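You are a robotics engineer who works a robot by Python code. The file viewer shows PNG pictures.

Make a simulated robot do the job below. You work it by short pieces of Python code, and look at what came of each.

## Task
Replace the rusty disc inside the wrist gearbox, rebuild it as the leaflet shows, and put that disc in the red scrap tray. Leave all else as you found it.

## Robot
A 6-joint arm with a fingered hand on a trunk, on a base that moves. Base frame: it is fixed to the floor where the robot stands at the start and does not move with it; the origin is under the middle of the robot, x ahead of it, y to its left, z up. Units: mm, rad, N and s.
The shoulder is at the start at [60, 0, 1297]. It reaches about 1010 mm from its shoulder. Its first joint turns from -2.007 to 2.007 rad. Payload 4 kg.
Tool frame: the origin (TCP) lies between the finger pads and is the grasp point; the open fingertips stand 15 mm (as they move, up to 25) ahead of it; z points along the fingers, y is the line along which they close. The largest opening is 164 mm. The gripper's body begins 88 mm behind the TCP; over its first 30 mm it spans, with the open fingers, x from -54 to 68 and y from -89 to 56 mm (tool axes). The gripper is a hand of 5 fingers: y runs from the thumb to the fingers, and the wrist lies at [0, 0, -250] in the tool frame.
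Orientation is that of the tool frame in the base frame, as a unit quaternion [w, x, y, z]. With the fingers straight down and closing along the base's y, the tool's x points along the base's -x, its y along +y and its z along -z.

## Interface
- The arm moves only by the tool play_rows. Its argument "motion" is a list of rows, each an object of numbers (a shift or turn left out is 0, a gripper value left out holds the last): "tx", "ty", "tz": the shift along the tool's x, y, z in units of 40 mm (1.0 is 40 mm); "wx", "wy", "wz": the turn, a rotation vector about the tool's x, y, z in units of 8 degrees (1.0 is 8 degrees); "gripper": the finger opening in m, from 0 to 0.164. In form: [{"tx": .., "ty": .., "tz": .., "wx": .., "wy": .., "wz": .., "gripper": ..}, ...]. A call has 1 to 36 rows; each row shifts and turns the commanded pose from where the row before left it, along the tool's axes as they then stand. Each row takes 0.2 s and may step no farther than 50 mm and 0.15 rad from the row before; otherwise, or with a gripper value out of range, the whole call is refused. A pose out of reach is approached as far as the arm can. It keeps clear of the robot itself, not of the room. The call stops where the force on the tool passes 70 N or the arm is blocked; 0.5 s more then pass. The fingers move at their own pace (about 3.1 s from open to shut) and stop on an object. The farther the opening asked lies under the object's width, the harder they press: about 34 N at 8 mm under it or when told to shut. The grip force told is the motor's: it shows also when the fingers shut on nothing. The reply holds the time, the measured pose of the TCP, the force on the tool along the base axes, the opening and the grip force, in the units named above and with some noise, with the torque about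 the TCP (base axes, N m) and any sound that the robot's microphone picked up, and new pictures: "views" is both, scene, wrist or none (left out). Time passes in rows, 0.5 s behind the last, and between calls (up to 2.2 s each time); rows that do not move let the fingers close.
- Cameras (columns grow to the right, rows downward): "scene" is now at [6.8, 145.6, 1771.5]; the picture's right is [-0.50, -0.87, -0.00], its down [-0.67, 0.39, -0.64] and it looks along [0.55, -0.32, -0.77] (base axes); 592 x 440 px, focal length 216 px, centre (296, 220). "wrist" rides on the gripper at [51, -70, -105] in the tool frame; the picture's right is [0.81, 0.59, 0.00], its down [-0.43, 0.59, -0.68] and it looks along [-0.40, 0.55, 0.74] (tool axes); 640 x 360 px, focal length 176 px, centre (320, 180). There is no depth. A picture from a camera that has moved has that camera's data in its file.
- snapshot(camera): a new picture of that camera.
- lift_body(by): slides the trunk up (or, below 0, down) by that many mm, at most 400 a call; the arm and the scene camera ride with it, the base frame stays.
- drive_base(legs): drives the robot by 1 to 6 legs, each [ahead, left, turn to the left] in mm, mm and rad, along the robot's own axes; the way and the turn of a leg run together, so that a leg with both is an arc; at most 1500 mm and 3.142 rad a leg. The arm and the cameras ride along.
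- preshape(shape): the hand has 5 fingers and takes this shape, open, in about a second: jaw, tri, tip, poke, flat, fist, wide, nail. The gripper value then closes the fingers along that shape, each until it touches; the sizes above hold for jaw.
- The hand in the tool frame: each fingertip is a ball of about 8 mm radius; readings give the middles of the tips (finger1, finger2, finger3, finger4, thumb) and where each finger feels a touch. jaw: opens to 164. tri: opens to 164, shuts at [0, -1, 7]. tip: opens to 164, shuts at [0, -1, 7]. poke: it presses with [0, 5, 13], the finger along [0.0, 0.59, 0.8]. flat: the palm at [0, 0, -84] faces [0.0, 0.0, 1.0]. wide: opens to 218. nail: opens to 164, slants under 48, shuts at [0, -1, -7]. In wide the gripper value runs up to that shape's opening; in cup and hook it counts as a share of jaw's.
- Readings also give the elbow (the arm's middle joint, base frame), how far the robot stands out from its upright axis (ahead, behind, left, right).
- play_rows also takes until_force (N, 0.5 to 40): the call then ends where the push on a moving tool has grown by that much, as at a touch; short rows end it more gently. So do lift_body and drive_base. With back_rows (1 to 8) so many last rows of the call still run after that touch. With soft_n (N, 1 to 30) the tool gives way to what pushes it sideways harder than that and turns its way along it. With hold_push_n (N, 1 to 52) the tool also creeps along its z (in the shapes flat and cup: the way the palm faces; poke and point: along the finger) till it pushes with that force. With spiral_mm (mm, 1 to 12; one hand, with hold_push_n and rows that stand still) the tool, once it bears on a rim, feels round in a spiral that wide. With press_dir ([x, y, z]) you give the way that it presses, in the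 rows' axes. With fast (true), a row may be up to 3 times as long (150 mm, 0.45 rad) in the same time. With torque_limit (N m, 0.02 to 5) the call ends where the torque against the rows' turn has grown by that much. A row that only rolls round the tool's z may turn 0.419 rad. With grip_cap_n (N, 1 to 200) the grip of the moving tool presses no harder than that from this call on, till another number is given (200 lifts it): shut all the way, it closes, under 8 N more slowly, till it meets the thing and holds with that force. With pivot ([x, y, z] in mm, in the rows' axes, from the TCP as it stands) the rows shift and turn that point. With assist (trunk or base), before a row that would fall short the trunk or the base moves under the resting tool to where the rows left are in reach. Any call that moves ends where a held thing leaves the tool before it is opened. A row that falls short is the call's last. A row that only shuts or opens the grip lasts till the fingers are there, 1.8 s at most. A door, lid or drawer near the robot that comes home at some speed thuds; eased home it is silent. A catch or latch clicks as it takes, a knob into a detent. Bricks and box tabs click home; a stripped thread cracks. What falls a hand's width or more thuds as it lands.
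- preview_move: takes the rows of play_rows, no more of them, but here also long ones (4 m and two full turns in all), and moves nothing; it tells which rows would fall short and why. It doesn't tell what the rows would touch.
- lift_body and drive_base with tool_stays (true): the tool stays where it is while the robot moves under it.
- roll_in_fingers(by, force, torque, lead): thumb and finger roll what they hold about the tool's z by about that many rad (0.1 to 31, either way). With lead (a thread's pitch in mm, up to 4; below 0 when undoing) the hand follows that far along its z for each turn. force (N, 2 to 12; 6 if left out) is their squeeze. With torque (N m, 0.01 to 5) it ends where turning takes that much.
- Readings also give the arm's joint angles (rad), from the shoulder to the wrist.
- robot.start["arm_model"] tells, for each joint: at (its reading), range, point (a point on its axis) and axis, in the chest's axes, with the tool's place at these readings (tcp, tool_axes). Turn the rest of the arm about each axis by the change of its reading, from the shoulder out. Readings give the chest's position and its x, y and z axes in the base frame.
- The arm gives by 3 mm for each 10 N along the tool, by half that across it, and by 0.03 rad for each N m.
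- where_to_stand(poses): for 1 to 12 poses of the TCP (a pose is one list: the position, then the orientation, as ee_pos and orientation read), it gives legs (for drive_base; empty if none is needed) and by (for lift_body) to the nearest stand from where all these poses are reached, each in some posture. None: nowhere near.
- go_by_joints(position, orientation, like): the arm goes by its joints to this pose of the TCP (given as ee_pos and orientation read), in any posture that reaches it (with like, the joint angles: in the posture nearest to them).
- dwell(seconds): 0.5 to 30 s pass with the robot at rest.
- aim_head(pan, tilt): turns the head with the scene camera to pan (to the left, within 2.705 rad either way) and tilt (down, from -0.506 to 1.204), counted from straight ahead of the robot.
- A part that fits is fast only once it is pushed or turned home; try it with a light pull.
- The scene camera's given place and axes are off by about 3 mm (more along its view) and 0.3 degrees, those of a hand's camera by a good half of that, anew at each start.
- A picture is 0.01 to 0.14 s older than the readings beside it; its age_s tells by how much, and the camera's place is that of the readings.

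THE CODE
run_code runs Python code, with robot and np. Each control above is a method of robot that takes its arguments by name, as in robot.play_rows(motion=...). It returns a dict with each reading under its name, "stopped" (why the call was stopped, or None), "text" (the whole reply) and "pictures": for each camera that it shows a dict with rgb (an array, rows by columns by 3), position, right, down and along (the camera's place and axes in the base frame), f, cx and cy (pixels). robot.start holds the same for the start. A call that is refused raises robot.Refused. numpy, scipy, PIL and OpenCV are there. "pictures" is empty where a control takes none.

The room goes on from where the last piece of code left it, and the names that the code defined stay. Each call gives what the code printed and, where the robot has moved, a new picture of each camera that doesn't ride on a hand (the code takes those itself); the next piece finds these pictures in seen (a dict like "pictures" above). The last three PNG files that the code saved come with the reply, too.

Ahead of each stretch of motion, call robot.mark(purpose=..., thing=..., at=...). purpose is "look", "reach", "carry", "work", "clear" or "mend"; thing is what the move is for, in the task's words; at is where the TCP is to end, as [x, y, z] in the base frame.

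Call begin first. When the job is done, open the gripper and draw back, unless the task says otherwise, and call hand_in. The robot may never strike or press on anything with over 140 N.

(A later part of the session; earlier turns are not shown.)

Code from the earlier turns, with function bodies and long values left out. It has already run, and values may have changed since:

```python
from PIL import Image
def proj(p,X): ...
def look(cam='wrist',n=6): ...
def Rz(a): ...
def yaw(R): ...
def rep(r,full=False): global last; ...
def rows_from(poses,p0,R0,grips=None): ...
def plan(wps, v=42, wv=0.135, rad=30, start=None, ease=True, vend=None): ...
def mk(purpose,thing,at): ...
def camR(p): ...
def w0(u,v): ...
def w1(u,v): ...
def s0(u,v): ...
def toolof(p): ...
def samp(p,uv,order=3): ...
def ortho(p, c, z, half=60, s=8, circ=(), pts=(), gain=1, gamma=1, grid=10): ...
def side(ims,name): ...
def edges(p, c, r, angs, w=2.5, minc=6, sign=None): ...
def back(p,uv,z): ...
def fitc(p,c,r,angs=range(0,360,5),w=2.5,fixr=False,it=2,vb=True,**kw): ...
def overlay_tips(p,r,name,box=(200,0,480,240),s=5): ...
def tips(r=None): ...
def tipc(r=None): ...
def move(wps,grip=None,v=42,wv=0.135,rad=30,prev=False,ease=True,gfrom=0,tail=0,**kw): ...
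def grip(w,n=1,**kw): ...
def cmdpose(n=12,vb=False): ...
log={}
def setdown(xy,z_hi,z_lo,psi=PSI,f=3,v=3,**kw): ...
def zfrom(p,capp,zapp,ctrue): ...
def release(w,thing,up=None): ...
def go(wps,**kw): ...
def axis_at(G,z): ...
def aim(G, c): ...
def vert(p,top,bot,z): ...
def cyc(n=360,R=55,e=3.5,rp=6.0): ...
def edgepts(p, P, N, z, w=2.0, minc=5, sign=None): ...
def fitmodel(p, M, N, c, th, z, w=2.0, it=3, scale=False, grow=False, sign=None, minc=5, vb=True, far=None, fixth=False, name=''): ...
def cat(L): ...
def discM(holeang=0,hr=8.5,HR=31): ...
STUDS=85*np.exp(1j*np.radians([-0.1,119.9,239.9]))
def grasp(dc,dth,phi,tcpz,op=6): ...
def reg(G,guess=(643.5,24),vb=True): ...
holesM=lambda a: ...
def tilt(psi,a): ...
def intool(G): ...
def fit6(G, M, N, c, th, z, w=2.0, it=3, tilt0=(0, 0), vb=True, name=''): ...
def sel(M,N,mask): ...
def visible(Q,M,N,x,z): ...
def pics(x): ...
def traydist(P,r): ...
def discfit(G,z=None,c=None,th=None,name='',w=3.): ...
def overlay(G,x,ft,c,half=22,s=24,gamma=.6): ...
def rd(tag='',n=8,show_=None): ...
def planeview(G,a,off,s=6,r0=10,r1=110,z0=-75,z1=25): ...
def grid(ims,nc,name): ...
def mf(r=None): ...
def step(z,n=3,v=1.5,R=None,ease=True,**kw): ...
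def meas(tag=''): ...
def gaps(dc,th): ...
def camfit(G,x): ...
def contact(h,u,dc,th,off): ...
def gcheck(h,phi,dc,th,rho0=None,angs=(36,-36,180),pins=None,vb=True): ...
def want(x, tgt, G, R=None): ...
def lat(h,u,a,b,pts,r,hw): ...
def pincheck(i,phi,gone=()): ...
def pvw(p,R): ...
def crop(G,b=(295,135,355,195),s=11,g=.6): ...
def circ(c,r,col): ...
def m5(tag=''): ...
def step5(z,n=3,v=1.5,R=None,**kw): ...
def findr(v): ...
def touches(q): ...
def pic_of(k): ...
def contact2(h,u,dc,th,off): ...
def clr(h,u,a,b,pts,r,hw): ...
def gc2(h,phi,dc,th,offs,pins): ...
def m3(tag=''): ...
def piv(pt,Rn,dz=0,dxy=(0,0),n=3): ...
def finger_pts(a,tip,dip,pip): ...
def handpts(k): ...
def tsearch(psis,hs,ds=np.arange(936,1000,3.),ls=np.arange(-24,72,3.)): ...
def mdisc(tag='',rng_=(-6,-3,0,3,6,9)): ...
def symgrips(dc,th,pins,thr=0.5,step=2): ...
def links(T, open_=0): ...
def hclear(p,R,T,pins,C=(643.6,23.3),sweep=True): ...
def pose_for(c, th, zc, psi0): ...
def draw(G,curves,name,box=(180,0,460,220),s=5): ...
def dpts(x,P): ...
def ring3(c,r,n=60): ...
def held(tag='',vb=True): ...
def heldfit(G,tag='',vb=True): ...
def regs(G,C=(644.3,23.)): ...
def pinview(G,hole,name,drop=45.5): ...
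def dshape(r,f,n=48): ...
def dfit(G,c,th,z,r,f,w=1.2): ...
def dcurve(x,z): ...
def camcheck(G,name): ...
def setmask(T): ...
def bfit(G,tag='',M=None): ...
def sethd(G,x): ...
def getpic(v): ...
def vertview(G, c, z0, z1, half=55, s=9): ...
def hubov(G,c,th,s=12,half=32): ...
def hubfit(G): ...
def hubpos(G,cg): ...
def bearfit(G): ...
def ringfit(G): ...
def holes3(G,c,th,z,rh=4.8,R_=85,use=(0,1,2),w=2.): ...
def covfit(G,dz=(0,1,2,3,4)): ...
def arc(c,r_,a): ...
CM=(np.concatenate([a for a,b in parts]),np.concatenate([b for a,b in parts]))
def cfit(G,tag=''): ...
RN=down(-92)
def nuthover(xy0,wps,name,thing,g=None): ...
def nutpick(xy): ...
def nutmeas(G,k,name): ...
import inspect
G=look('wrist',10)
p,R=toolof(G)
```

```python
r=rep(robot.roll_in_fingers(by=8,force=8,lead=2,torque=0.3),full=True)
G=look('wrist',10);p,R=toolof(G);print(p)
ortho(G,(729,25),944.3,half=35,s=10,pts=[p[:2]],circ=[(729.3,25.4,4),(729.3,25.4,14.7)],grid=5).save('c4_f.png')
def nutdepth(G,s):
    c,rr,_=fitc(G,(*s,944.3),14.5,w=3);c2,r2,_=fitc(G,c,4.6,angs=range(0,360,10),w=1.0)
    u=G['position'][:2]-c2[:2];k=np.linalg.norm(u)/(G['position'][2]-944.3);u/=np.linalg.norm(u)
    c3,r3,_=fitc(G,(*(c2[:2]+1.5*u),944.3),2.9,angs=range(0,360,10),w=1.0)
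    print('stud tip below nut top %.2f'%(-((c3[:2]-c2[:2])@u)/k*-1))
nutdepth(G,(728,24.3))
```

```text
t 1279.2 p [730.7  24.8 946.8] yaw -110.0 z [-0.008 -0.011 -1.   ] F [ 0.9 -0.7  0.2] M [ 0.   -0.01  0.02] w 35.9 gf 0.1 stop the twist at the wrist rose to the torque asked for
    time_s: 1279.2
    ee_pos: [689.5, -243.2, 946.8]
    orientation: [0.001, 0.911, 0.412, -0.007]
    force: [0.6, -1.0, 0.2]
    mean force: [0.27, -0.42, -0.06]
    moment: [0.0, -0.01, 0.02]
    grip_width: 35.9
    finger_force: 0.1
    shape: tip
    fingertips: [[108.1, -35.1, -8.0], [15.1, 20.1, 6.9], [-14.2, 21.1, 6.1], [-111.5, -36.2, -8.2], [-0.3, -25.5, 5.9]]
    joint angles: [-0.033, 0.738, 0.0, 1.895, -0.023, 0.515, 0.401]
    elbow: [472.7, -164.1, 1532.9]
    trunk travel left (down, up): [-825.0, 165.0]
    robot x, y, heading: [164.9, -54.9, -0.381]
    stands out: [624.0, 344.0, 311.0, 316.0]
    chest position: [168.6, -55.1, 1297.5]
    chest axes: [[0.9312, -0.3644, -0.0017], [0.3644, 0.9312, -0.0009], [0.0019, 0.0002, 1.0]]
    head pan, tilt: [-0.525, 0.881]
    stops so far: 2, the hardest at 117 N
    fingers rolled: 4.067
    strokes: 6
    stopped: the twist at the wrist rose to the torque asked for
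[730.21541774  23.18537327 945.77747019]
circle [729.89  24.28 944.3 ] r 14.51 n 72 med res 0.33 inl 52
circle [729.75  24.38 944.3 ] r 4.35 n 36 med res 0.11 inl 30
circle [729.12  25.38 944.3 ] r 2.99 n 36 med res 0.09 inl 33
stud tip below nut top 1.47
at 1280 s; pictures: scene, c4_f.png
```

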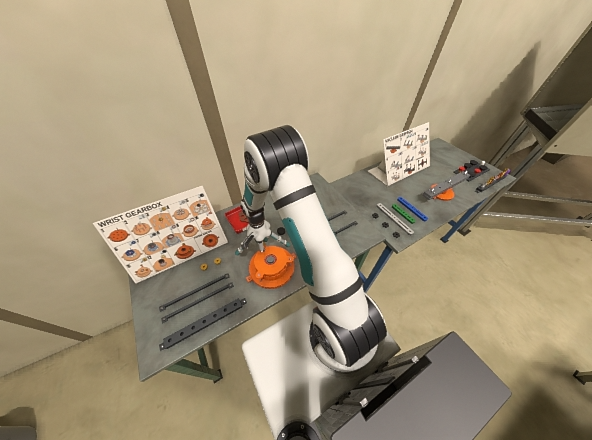

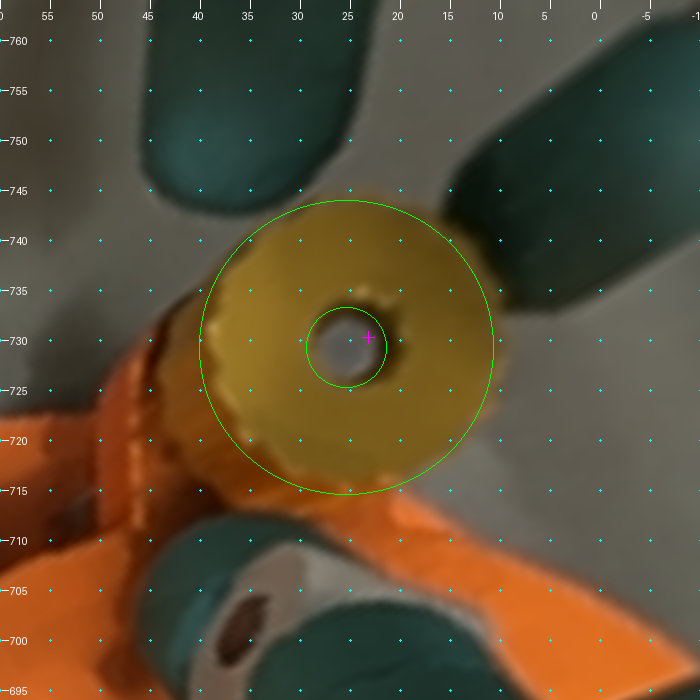

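```python
pc,Rc=cmdpose(vb=True)
mk('clear','first thumb nut',(pc[0],pc[1],975))
r=go([((pc[0],pc[1],966),Rc)],v=10,ease=False,grip=54,grip_cap_n=200)
print(r['fingertips'],touches(r))
G,c=nuthover((795,229.5),[((pc[0]+8,pc[1]+25,980),RN),((790,215,965),RN)],'c4_g.png','second thumb nut')
xy=aim(G,c)
```

```text
cmd [730.01  23.87 946.39] yaw -110.0 [-0.0053 -0.0114 -0.9999] meas-cmd [0.7 0.9 0.4]
t 1283.8 p [731.3  24.1 966.5] yaw -110.0 z [-0.008 -0.011 -1.   ] F [ 0.1  0.2 -0.7] M [-0.04 -0.01  0.  ] w 54.2 gf 0.0 stop None
    joints allow a turn about the tool's z of: [2.618, -3.316]
    stops so far: 2, the hardest at 117 N
[[108.1, -35.1, -8.0], [20.1, 28.2, 6.6], [-19.6, 27.6, 5.7], [-112.6, -37.0, -10.8], [0.3, -35.0, 5.8]] [None, None, None, None, None]
t 1286.6 p [795.8 230.8 898.5] yaw -92.2 z [ 0.    -0.003 -1.   ] F [ 0.2 -0.5 -0.8] M [-0.02  0.01 -0.01] w 54.6 gf 0.1 stop None
    mean force: [0.4, -0.16, -0.49]
    joints allow a turn about the tool's z of: [2.618, -3.316]
    stops so far: 2, the hardest at 117 N
[[108.1, -35.1, -8.0], [20.1, 28.2, 6.6], [-19.6, 27.6, 5.7], [-112.6, -37.0, -10.8], [0.3, -35.0, 5.8]]
circle [795.07 229.11 873.2 ] r 14.75 n 72 med res 0.25 inl 60
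circle [795.03 229.23 873.2 ] r 4.30 n 36 med res 0.07 inl 35
  off [-0.81  0.28] aim [794.48 229.9 ] camz-cmdz -0.4
at 1287 s; pictures: scene, c4_g.png
```

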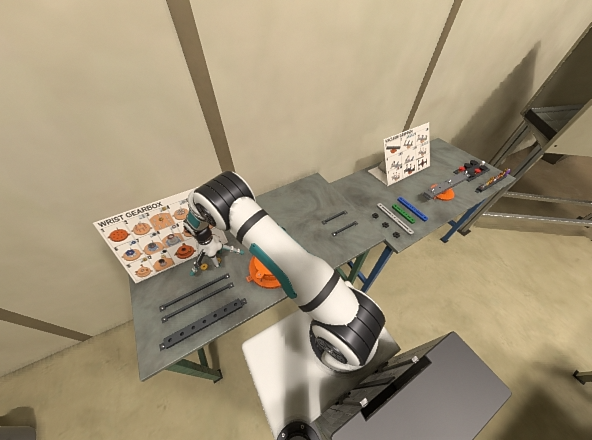

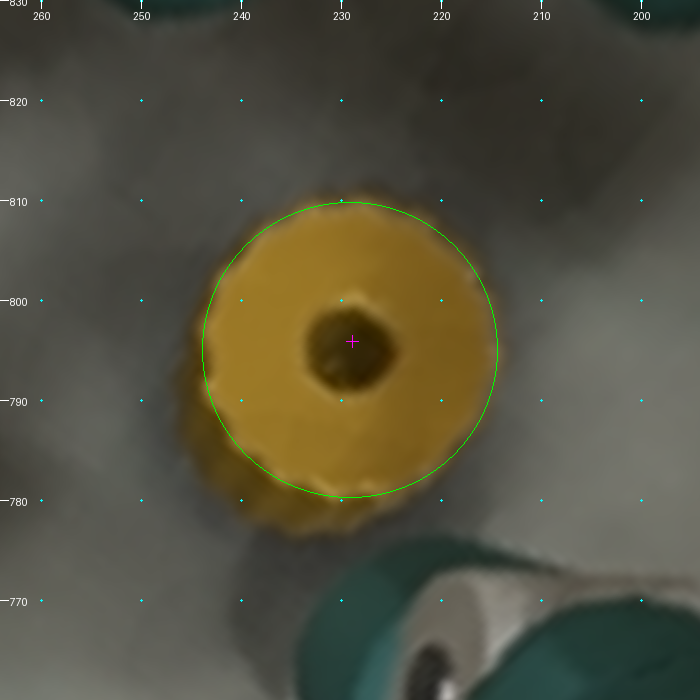

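```python
ok=nutpick(xy);print(ok)
G=look('wrist',8);p,R=toolof(G)
ortho(G,p[:2],p[2]-0.5,half=35,s=10,pts=[p[:2]],circ=[(p[0],p[1],14.7)],grid=5).save('c4_h.png')
```

```text
t 1287.7 p [794.6 230.2 879.2] yaw -92.2 z [ 0.    -0.003 -1.   ] F [-0.1  0.7 -0.6] M [-0.02  0.    0.01] w 44.8 gf 0.1 stop None
    joints allow a turn about the tool's z of: [2.618, -3.316]
    stops so far: 2, the hardest at 117 N
t 1289.2 p [794.7 229.4 875. ] yaw -92.2 z [ 0.002 -0.004 -1.   ] F [ 0.3 -0.5  0.7] M [-0.   -0.02  0.  ] w 48.1 gf 0.1 stop stopped in row 5: the force on the tool changed by as much as was asked; the commanded pose now lies on the row's line, as far along as the tool got
    touch: [-, -, [-16.9, 26.2, 15.8], -, -]
    joints allow a turn about the tool's z of: [2.618, -3.316]
    stops so far: 2, the hardest at 117 N
    stopped in row 5: the force on the tool changed by as much as was asked; the commanded pose now lies on the row's line, as far along as the tool got
[None, None, [-16.9, 26.2, 15.8], None, None]
t 1290.9 p [794.7 229.4 874.5] yaw -92.2 z [ 0.    -0.003 -1.   ] F [ 1.4  0.2 -0.4] M [-0.02  0.    0.01] w 27.5 gf 9.8 stop None
    mean force: [-0.03, -0.21, 0.94]
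    touch: [-, [9.0, 10.5, 6.5], [-8.4, 10.2, 5.8], -, [-0.7, -13.7, 6.2]]
    joints allow a turn about the tool's z of: [2.618, -3.316]
    stops so far: 2, the hardest at 117 N
  tips centre [794.92 229.53] dia 23.7 z [869.  868.4 867.8]
[[98.1, -32.2, 1.3], [11.6, 16.5, 5.5], [-12.0, 15.9, 6.1], [-97.2, -32.6, 0.3], [-0.5, -19.6, 6.7]] [None, [9.0, 10.5, 6.5], [-8.4, 10.2, 5.8], None, [-0.7, -13.7, 6.2]]
t 1291.8 p [795.7 229.9 886.9] yaw -92.2 z [ 0.002 -0.004 -1.   ] F [ 0.   0.4 -0.7] M [ 0.02 -0.   -0.01] w 27.5 gf 10.2 stop None
    touch: [-, [9.3, 10.6, 5.8], [-8.2, 11.0, 4.9], -, [0.4, -13.7, 5.8]]
    joints allow a turn about the tool's z of: [2.618, -3.316]
    stops so far: 2, the hardest at 117 N
[None, [9.3, 10.6, 5.8], [-8.2, 11.0, 4.9], None, [0.4, -13.7, 5.8]]
True
at 1292 s; pictures: scene, c4_h.png
```

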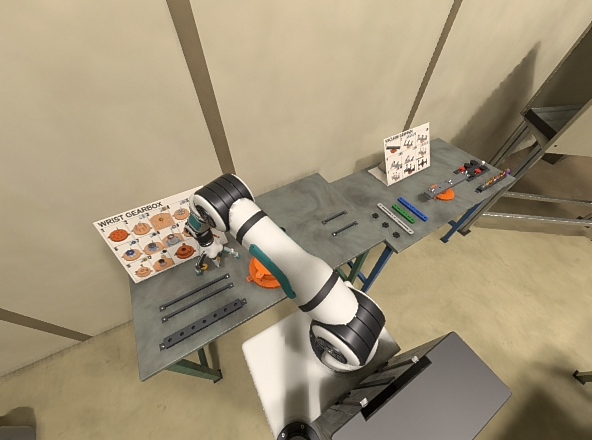

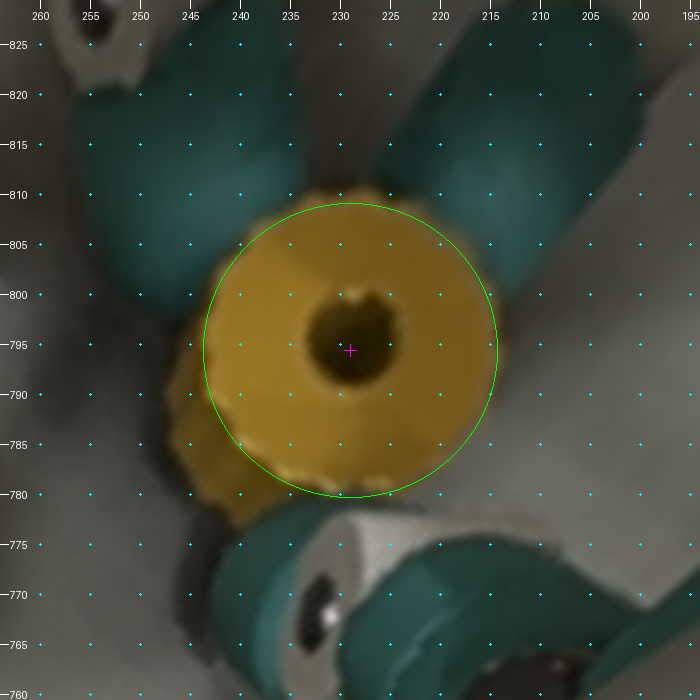

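```python
mk('carry','second thumb nut',(602.2,97.3,954))
r=move([((790,226,950),RN),((740,195,978),RN),((612,106,978),RN),((602.2,97.6,968),RN)],v=30,rad=25,tail=2)
print(touches(r))
G=look('wrist',10);log['nutL_over']=G
p,R=toolof(G);print(p);cmdpose(vb=True)
s=nutmeas(G,1,'c4_i.png');print(s)
Image.fromarray(G['rgb']).resize((1280,720),Image.BICUBIC).save('c4_j.png')
```

```text
t 1294.7 p [602.7  96.  968. ] yaw -92.2 z [ 0.002 -0.004 -1.   ] F [-0.1  0.3  0. ] M [ 0.   -0.01  0.02] w 27.6 gf 10.1 stop None
    mean force: [-0.26, -0.4, -0.32]
    touch: [-, [8.5, 10.9, 6.2], [-7.7, 11.3, 6.4], -, [0.6, -14.9, 5.8]]
    joints allow a turn about the tool's z of: [2.618, -3.316]
    stops so far: 2, the hardest at 117 N
[None, [8.5, 10.9, 6.2], [-7.7, 11.3, 6.4], None, [0.6, -14.9, 5.8]]
[602.94072926  94.89191408 966.35064725]
  cmd [602.3   97.87 968.22] yaw -92.0 [-3.e-04  2.e-04 -1.e+00] meas-cmd [ 0.4 -1.9 -0.2]
 dz 1.5 nut [604.15  94.25 964.85] 14.97 hole [604.76  94.03 964.85] rel [ 1.21 -0.64]
 dz 3 nut [605.12  93.48 963.35] 15.19 hole [605.74  93.27 963.35] rel [ 2.18 -1.41]
 bore [644.7   24.18 929.5 ] 25.80 red [646.19  21.2  929.5 ] 23.46 tool [602.94  94.89 966.35]
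(np.float64(603.8159529031608), np.float64(94.88494843438116))
at 1295 s; pictures: scene, c4_i.png, c4_j.png
```

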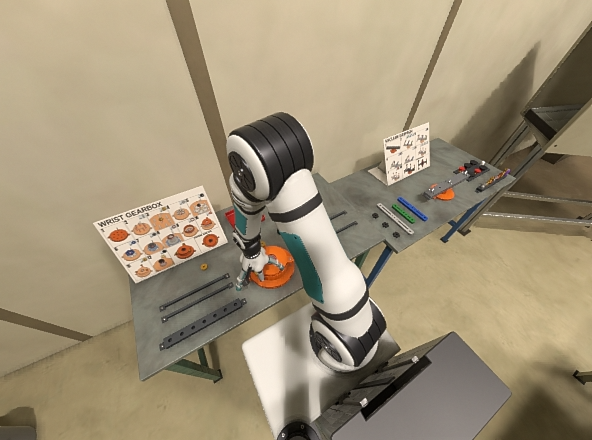

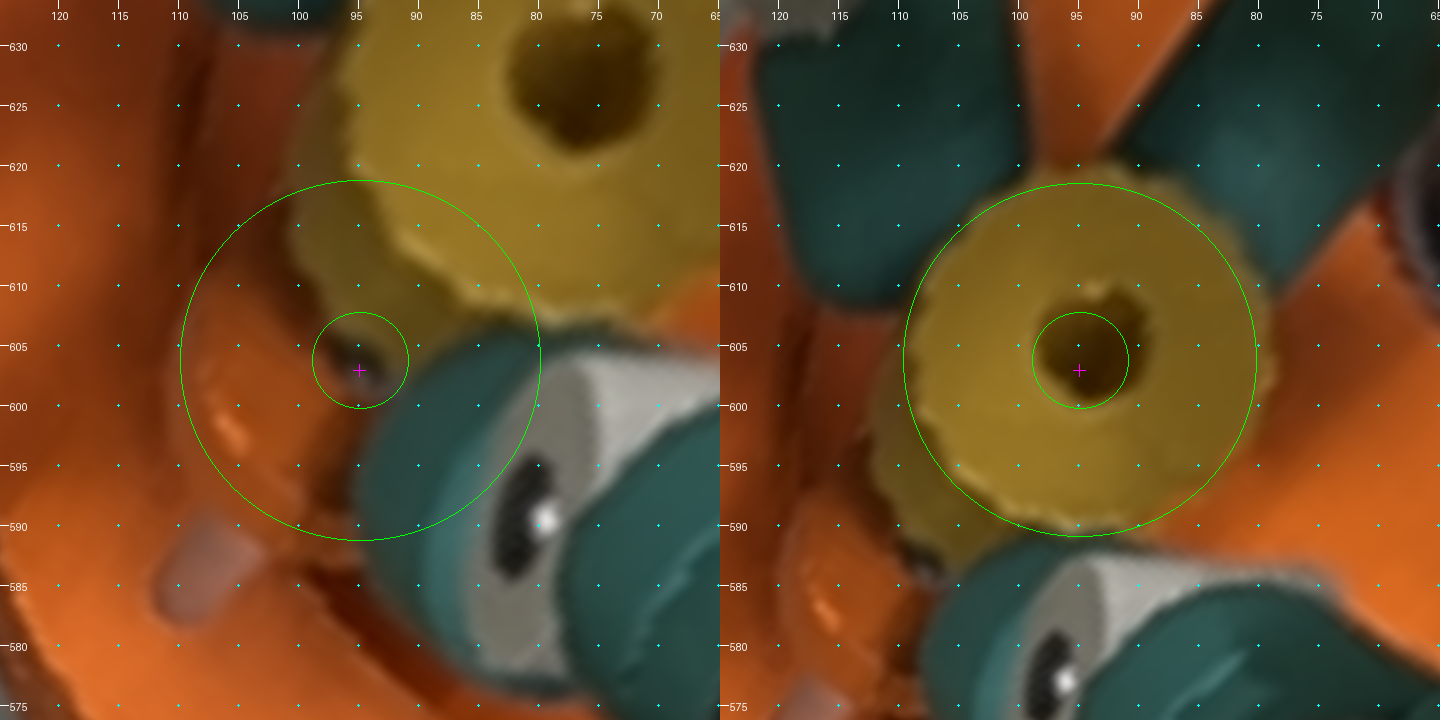

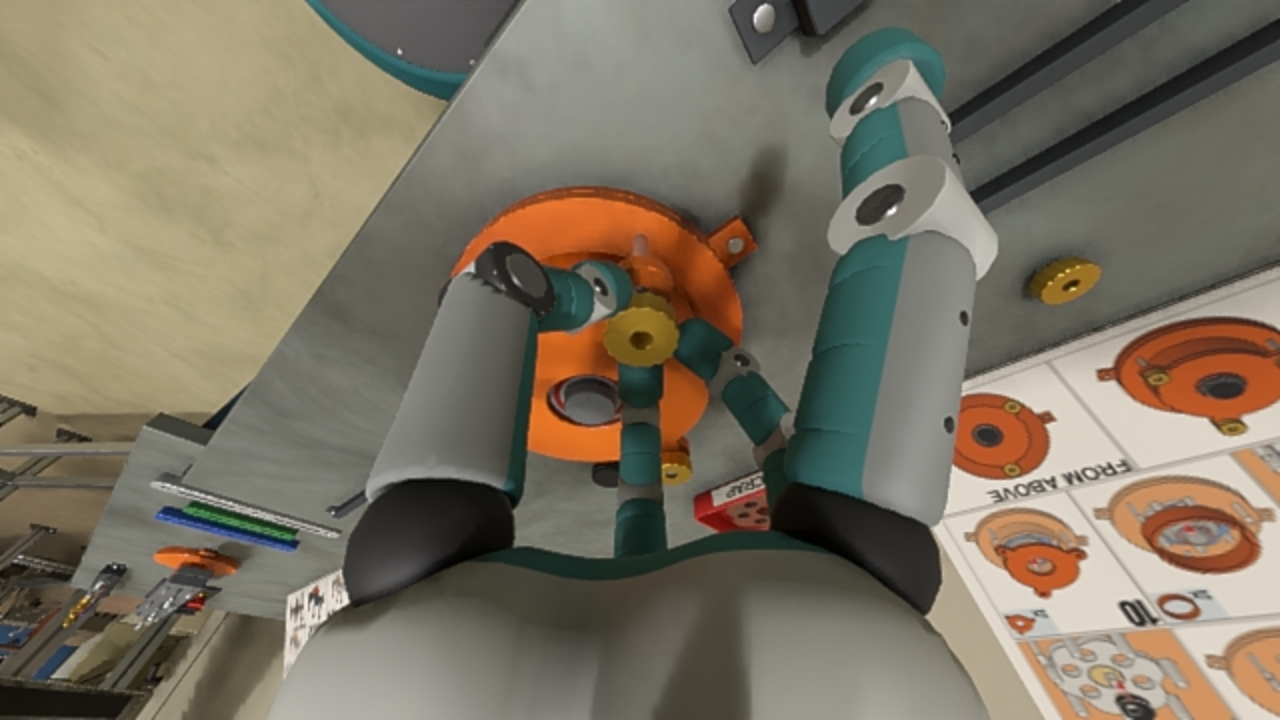

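```python
print(G['position'],STUDS)
a=ortho(G,(600,98),930,half=25,s=14,gamma=0.7,pts=[p[:2]],grid=5,circ=[(602.3,95.8,5)])
b=ortho(G,(644.5,23),929.5,half=35,s=10,gamma=0.7,grid=5,circ=[(644.5,23,26.2),(644.5,23,23.15)])
W=Image.new('RGB',(1400,700));W.paste(a,(0,0));W.paste(b,(700,0));W.save('c4_k.png')
Gb=log['cover_in']
print(toolof(Gb)[0],Gb['position'])
ortho(Gb,(600,98),930,half=25,s=14,gamma=0.7,grid=5,circ=[(602.3,95.8,5)]).save('c4_l.png')
```

```text
[ 534.5234306   148.81915919 1072.2       ] [ 84.99987054 -0.14835291j -42.37145788+73.68622366j
 -42.62841266-73.53787075j]
[651.4040716   28.28348874 970.69606544] [ 581.65730736   79.96040767 1076.8       ]
at 1295 s; pictures: c4_k.png, c4_l.png
```

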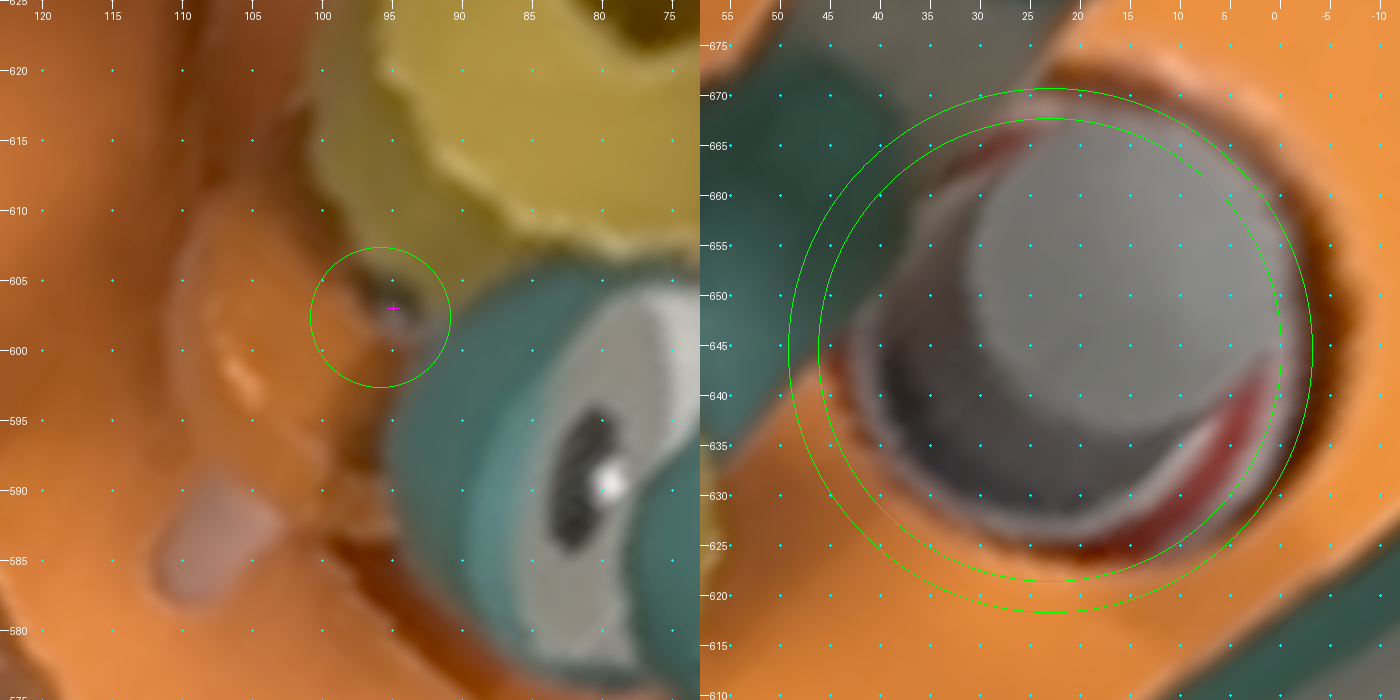

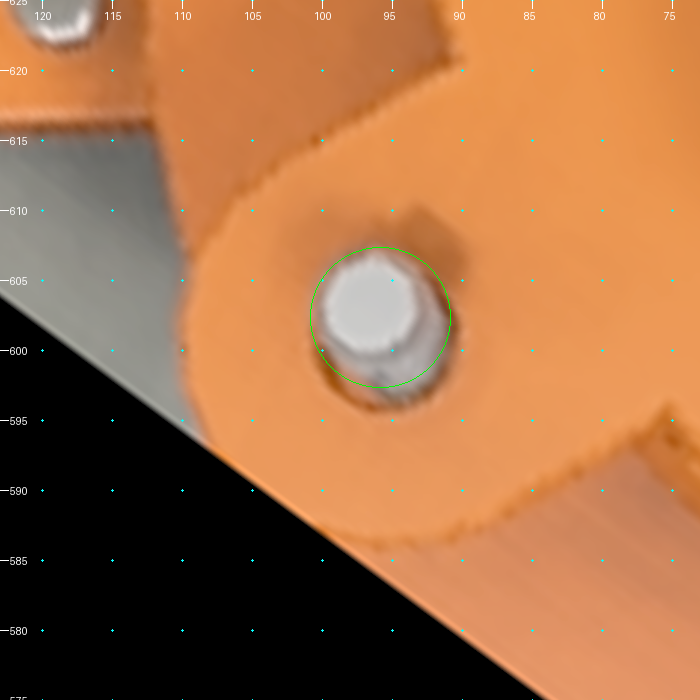

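```python
cb,rb_,Eb=fitc(G,(648,19,930),26.2,angs=list(range(-250,0,4)),w=2.0)
ce,re_,Ee=fitc(G,(605.3,93.8,930),15,angs=list(range(75,160,4)),w=1.2,fixr=True)
cam=G['position']
sc=np.linalg.norm(cb[:2]-ce[:2])/85;print('scale',sc,'z',cam[2]-(cam[2]-930)/sc,'stud',cam[:2]+(ce[:2]-cam[:2])/sc,'centre',cam[:2]+(cb[:2]-cam[:2])/sc)
a=ortho(G,(600,98),930,half=25,s=14,gamma=0.7,pts=[p[:2]]+[tuple(x[:2]) for x in back(G,Ee,930)],grid=5,circ=[(*ce[:2],5.1),(*ce[:2],15)])
b=ortho(G,(646.5,21),930,half=35,s=10,gamma=0.7,grid=5,circ=[(*cb[:2],rb_)],pts=[tuple(x[:2]) for x in back(G,Eb,930)])
W=Image.new('RGB',(1400,700));W.paste(a,(0,0));W.paste(b,(700,0));W.save('c4_m.png')
```

```text
circle [646.53  19.07 930.  ] r 25.44 n 63 med res 0.39 inl 37
circle [606.82  94.38 930.  ] r 15.00 n 22 med res 0.22 inl 17
scale 1.0016919529708281 z 930.2401893234124 stud [606.69977089  94.47416496] centre [646.34386033  19.28542795]
at 1295 s; pictures: c4_m.png
```

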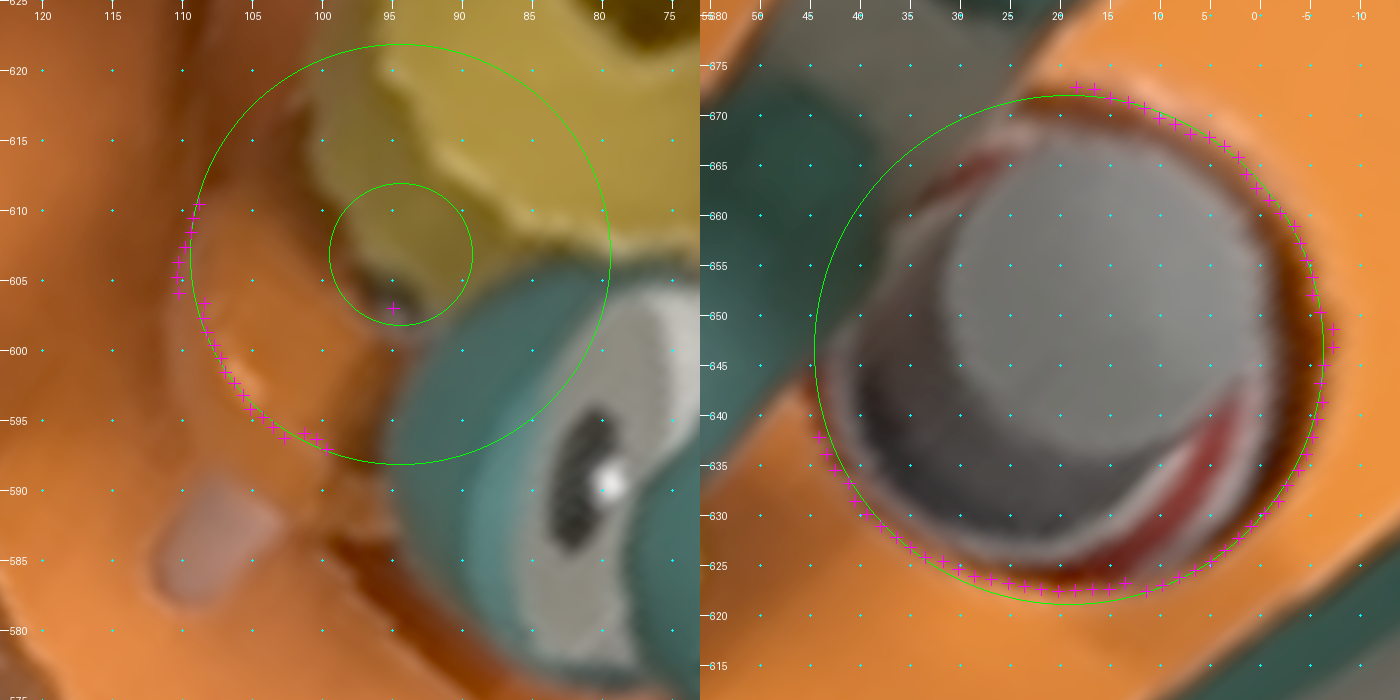

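```python
W=Image.new('RGB',(1500,1000))
W.paste(ortho(G,(729,24),944.3,half=25,s=10,gamma=0.8,grid=5,circ=[(729.5,24.5,14.6)]),(0,0))
W.paste(ortho(G,(797,293),873.2,half=25,s=10,gamma=0.8,grid=5,circ=[(797,293,14.6)]),(500,0))
W.paste(ortho(G,(644,23.5),938.5,half=25,s=10,gamma=0.8,grid=5,circ=[(644,23.5,16)]),(1000,0))
W.paste(ortho(G,(644,150),866,half=25,s=10,gamma=0.8,grid=5),(0,500))
W.paste(ortho(Gb,(644,150),866,half=25,s=10,gamma=0.8,grid=5),(500,500))
W.paste(ortho(Gb,(644,23.5),938.5,half=25,s=10,gamma=0.8,grid=5,circ=[(644,23.5,16)]),(1000,500))
W.save('c4_n.png')
```

```text
at 1295 s; pictures: c4_n.png
```

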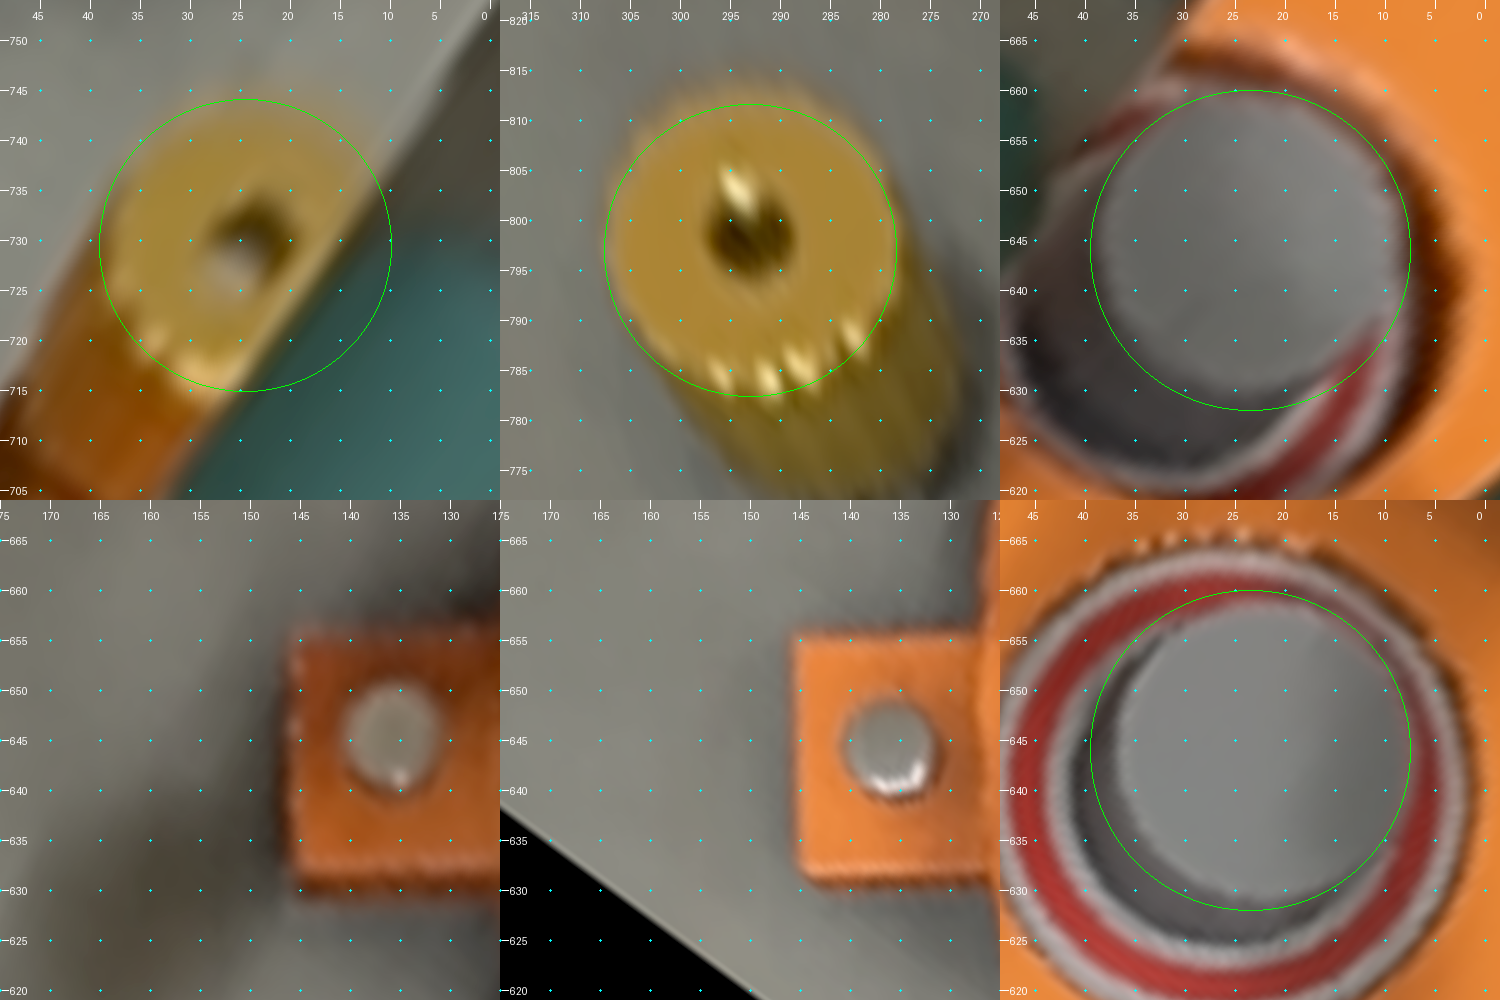

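```python
im=Image.fromarray(np.clip(255*(G['rgb']/255.)**0.75,0,255).astype(np.uint8))
im.crop((220,80,400,260)).resize((1080,1080),Image.BICUBIC).save('c4_o.png')
S=look('scene',12)
uv=proj(S,np.array([644,23.5,920.]));print(uv)
x,y=uv.astype(int)
Image.fromarray(S['rgb']).crop((x-40,y-35,x+40,y+35)).resize((960,840),Image.BICUBIC).save('c4_p.png')
Gd=log['nutB_down']
Image.fromarray(Gd['rgb']).resize((1280,720),Image.BICUBIC).save('c4_q.png')
```

```text
[269.77412969 260.81979645]
at 1295 s; pictures: c4_o.png, c4_p.png, c4_q.png
```

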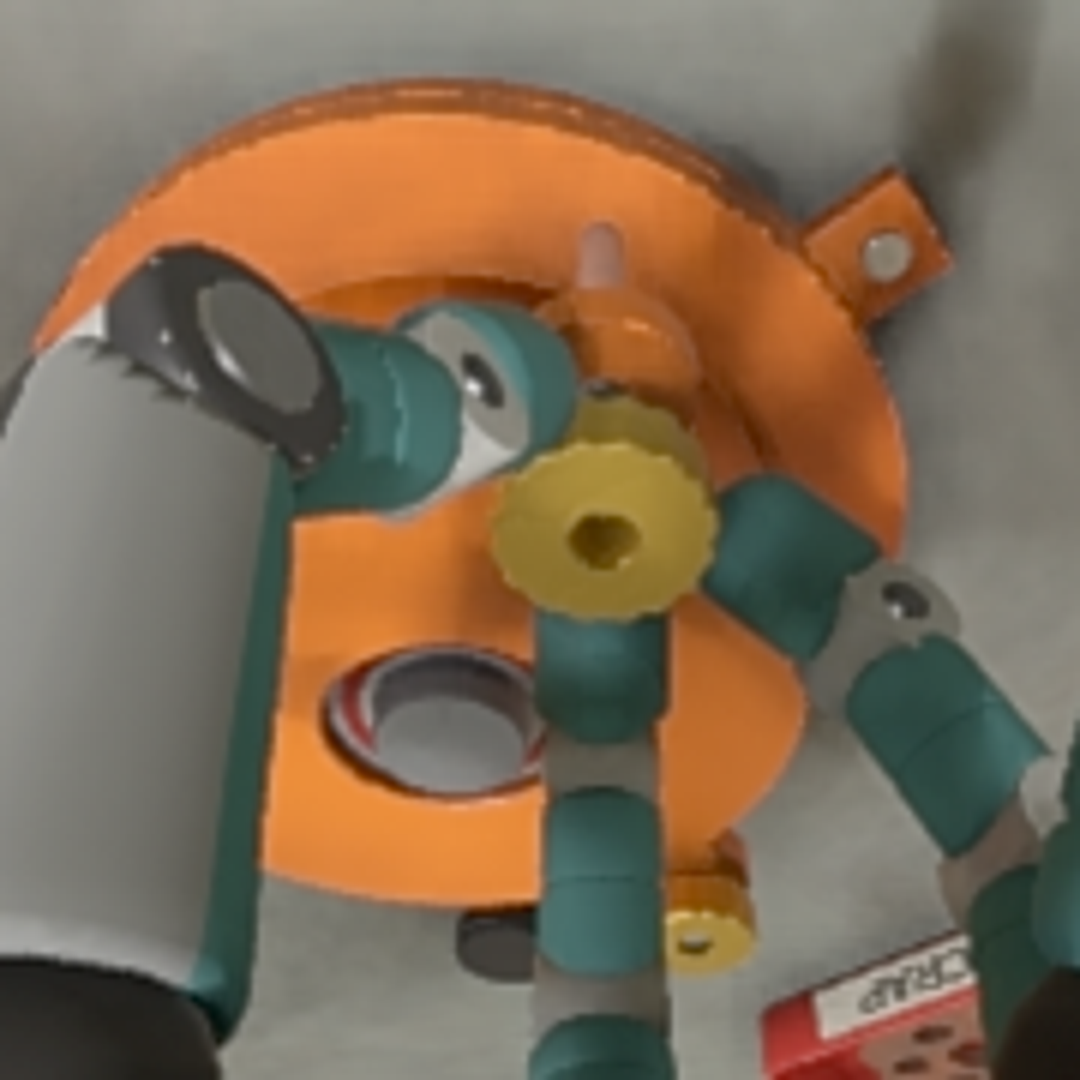

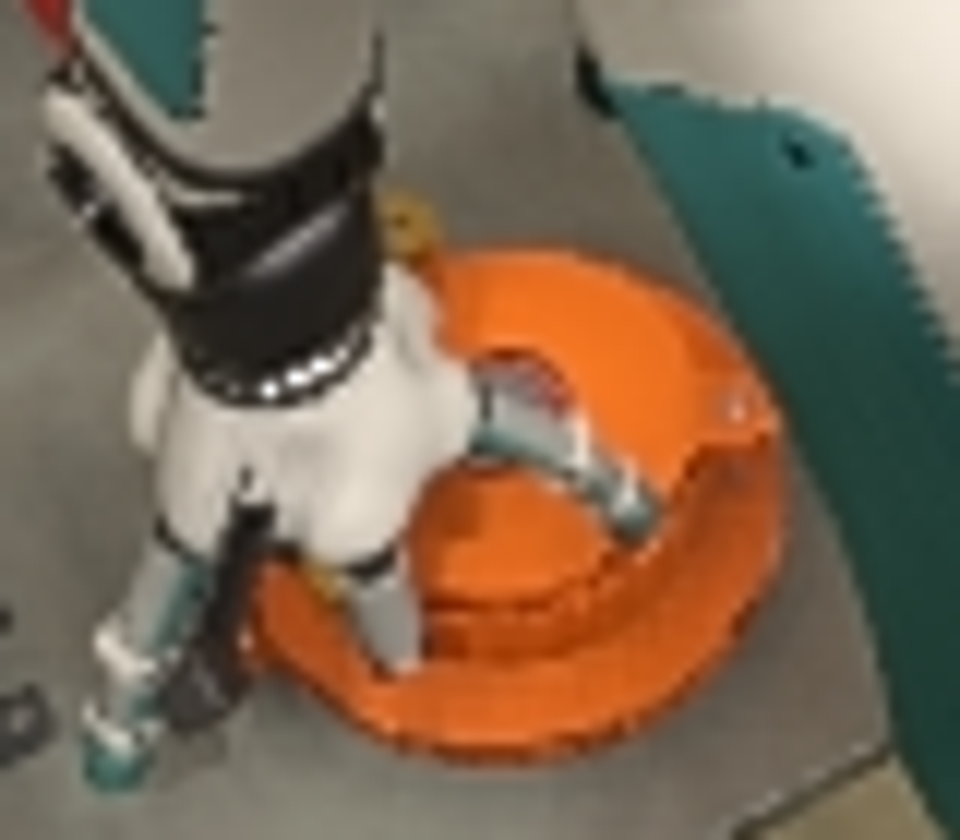

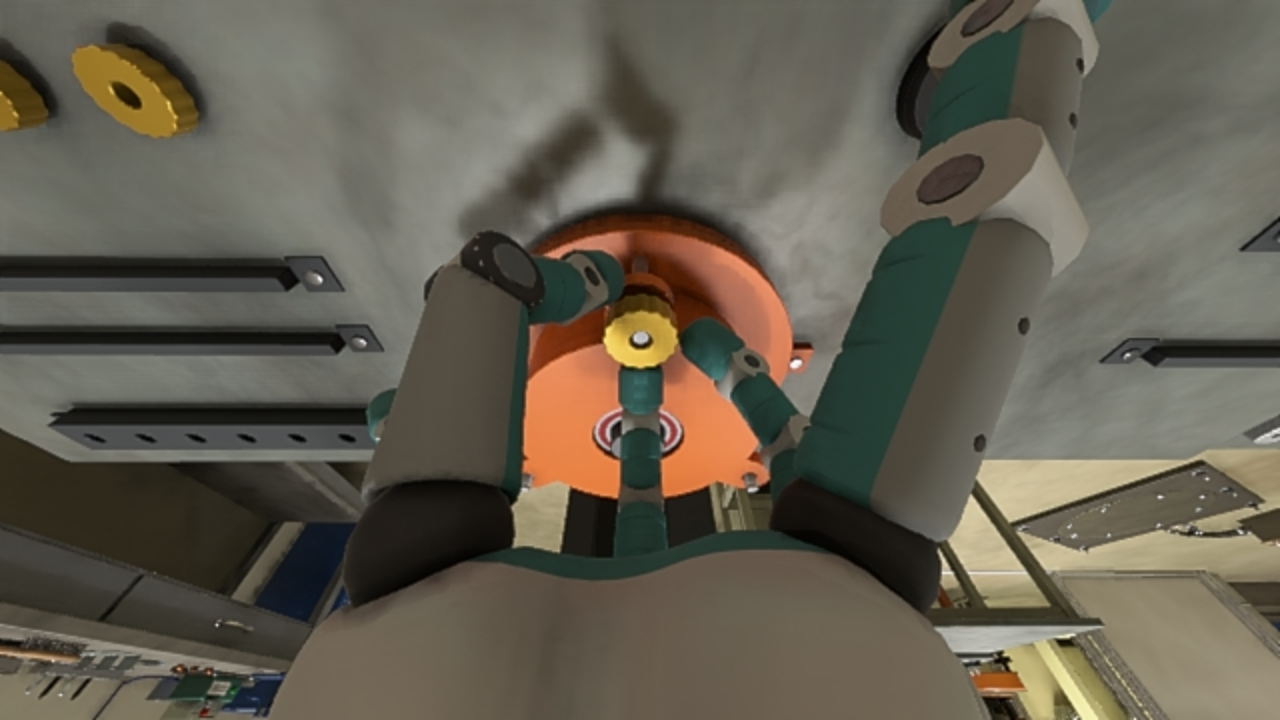

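```python
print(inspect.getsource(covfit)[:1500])
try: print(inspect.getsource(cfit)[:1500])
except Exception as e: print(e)
print(type(CM), np.shape(CM) if not isinstance(CM,(list,dict)) else len(CM))
a=ortho(G,(644.5,23.5),934,half=110,s=5,gamma=0.8,grid=10,circ=[(644.5,23.5,25.5),(644.5,23.5,74),(644.5,23.5,76)])
a.save('c4_r.png')
ortho(Gd,(644.5,23.5),930,half=110,s=5,gamma=0.8,grid=10,circ=[(644.5,23.5,25.5),(644.5,23.5,74),(602,97,15),(602,-50,15)]).save('c4_s.png')
```

```text
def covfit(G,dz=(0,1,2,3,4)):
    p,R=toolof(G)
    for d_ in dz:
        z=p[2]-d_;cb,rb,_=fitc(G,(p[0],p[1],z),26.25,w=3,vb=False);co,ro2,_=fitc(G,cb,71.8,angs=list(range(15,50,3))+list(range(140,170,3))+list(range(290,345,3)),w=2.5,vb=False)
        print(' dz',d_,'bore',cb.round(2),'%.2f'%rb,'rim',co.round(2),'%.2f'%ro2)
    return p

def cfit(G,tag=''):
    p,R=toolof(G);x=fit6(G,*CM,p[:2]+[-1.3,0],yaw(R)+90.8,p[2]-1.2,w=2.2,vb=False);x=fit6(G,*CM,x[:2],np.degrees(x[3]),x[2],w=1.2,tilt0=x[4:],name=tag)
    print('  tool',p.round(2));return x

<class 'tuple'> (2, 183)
at 1295 s; pictures: c4_r.png, c4_s.png
```

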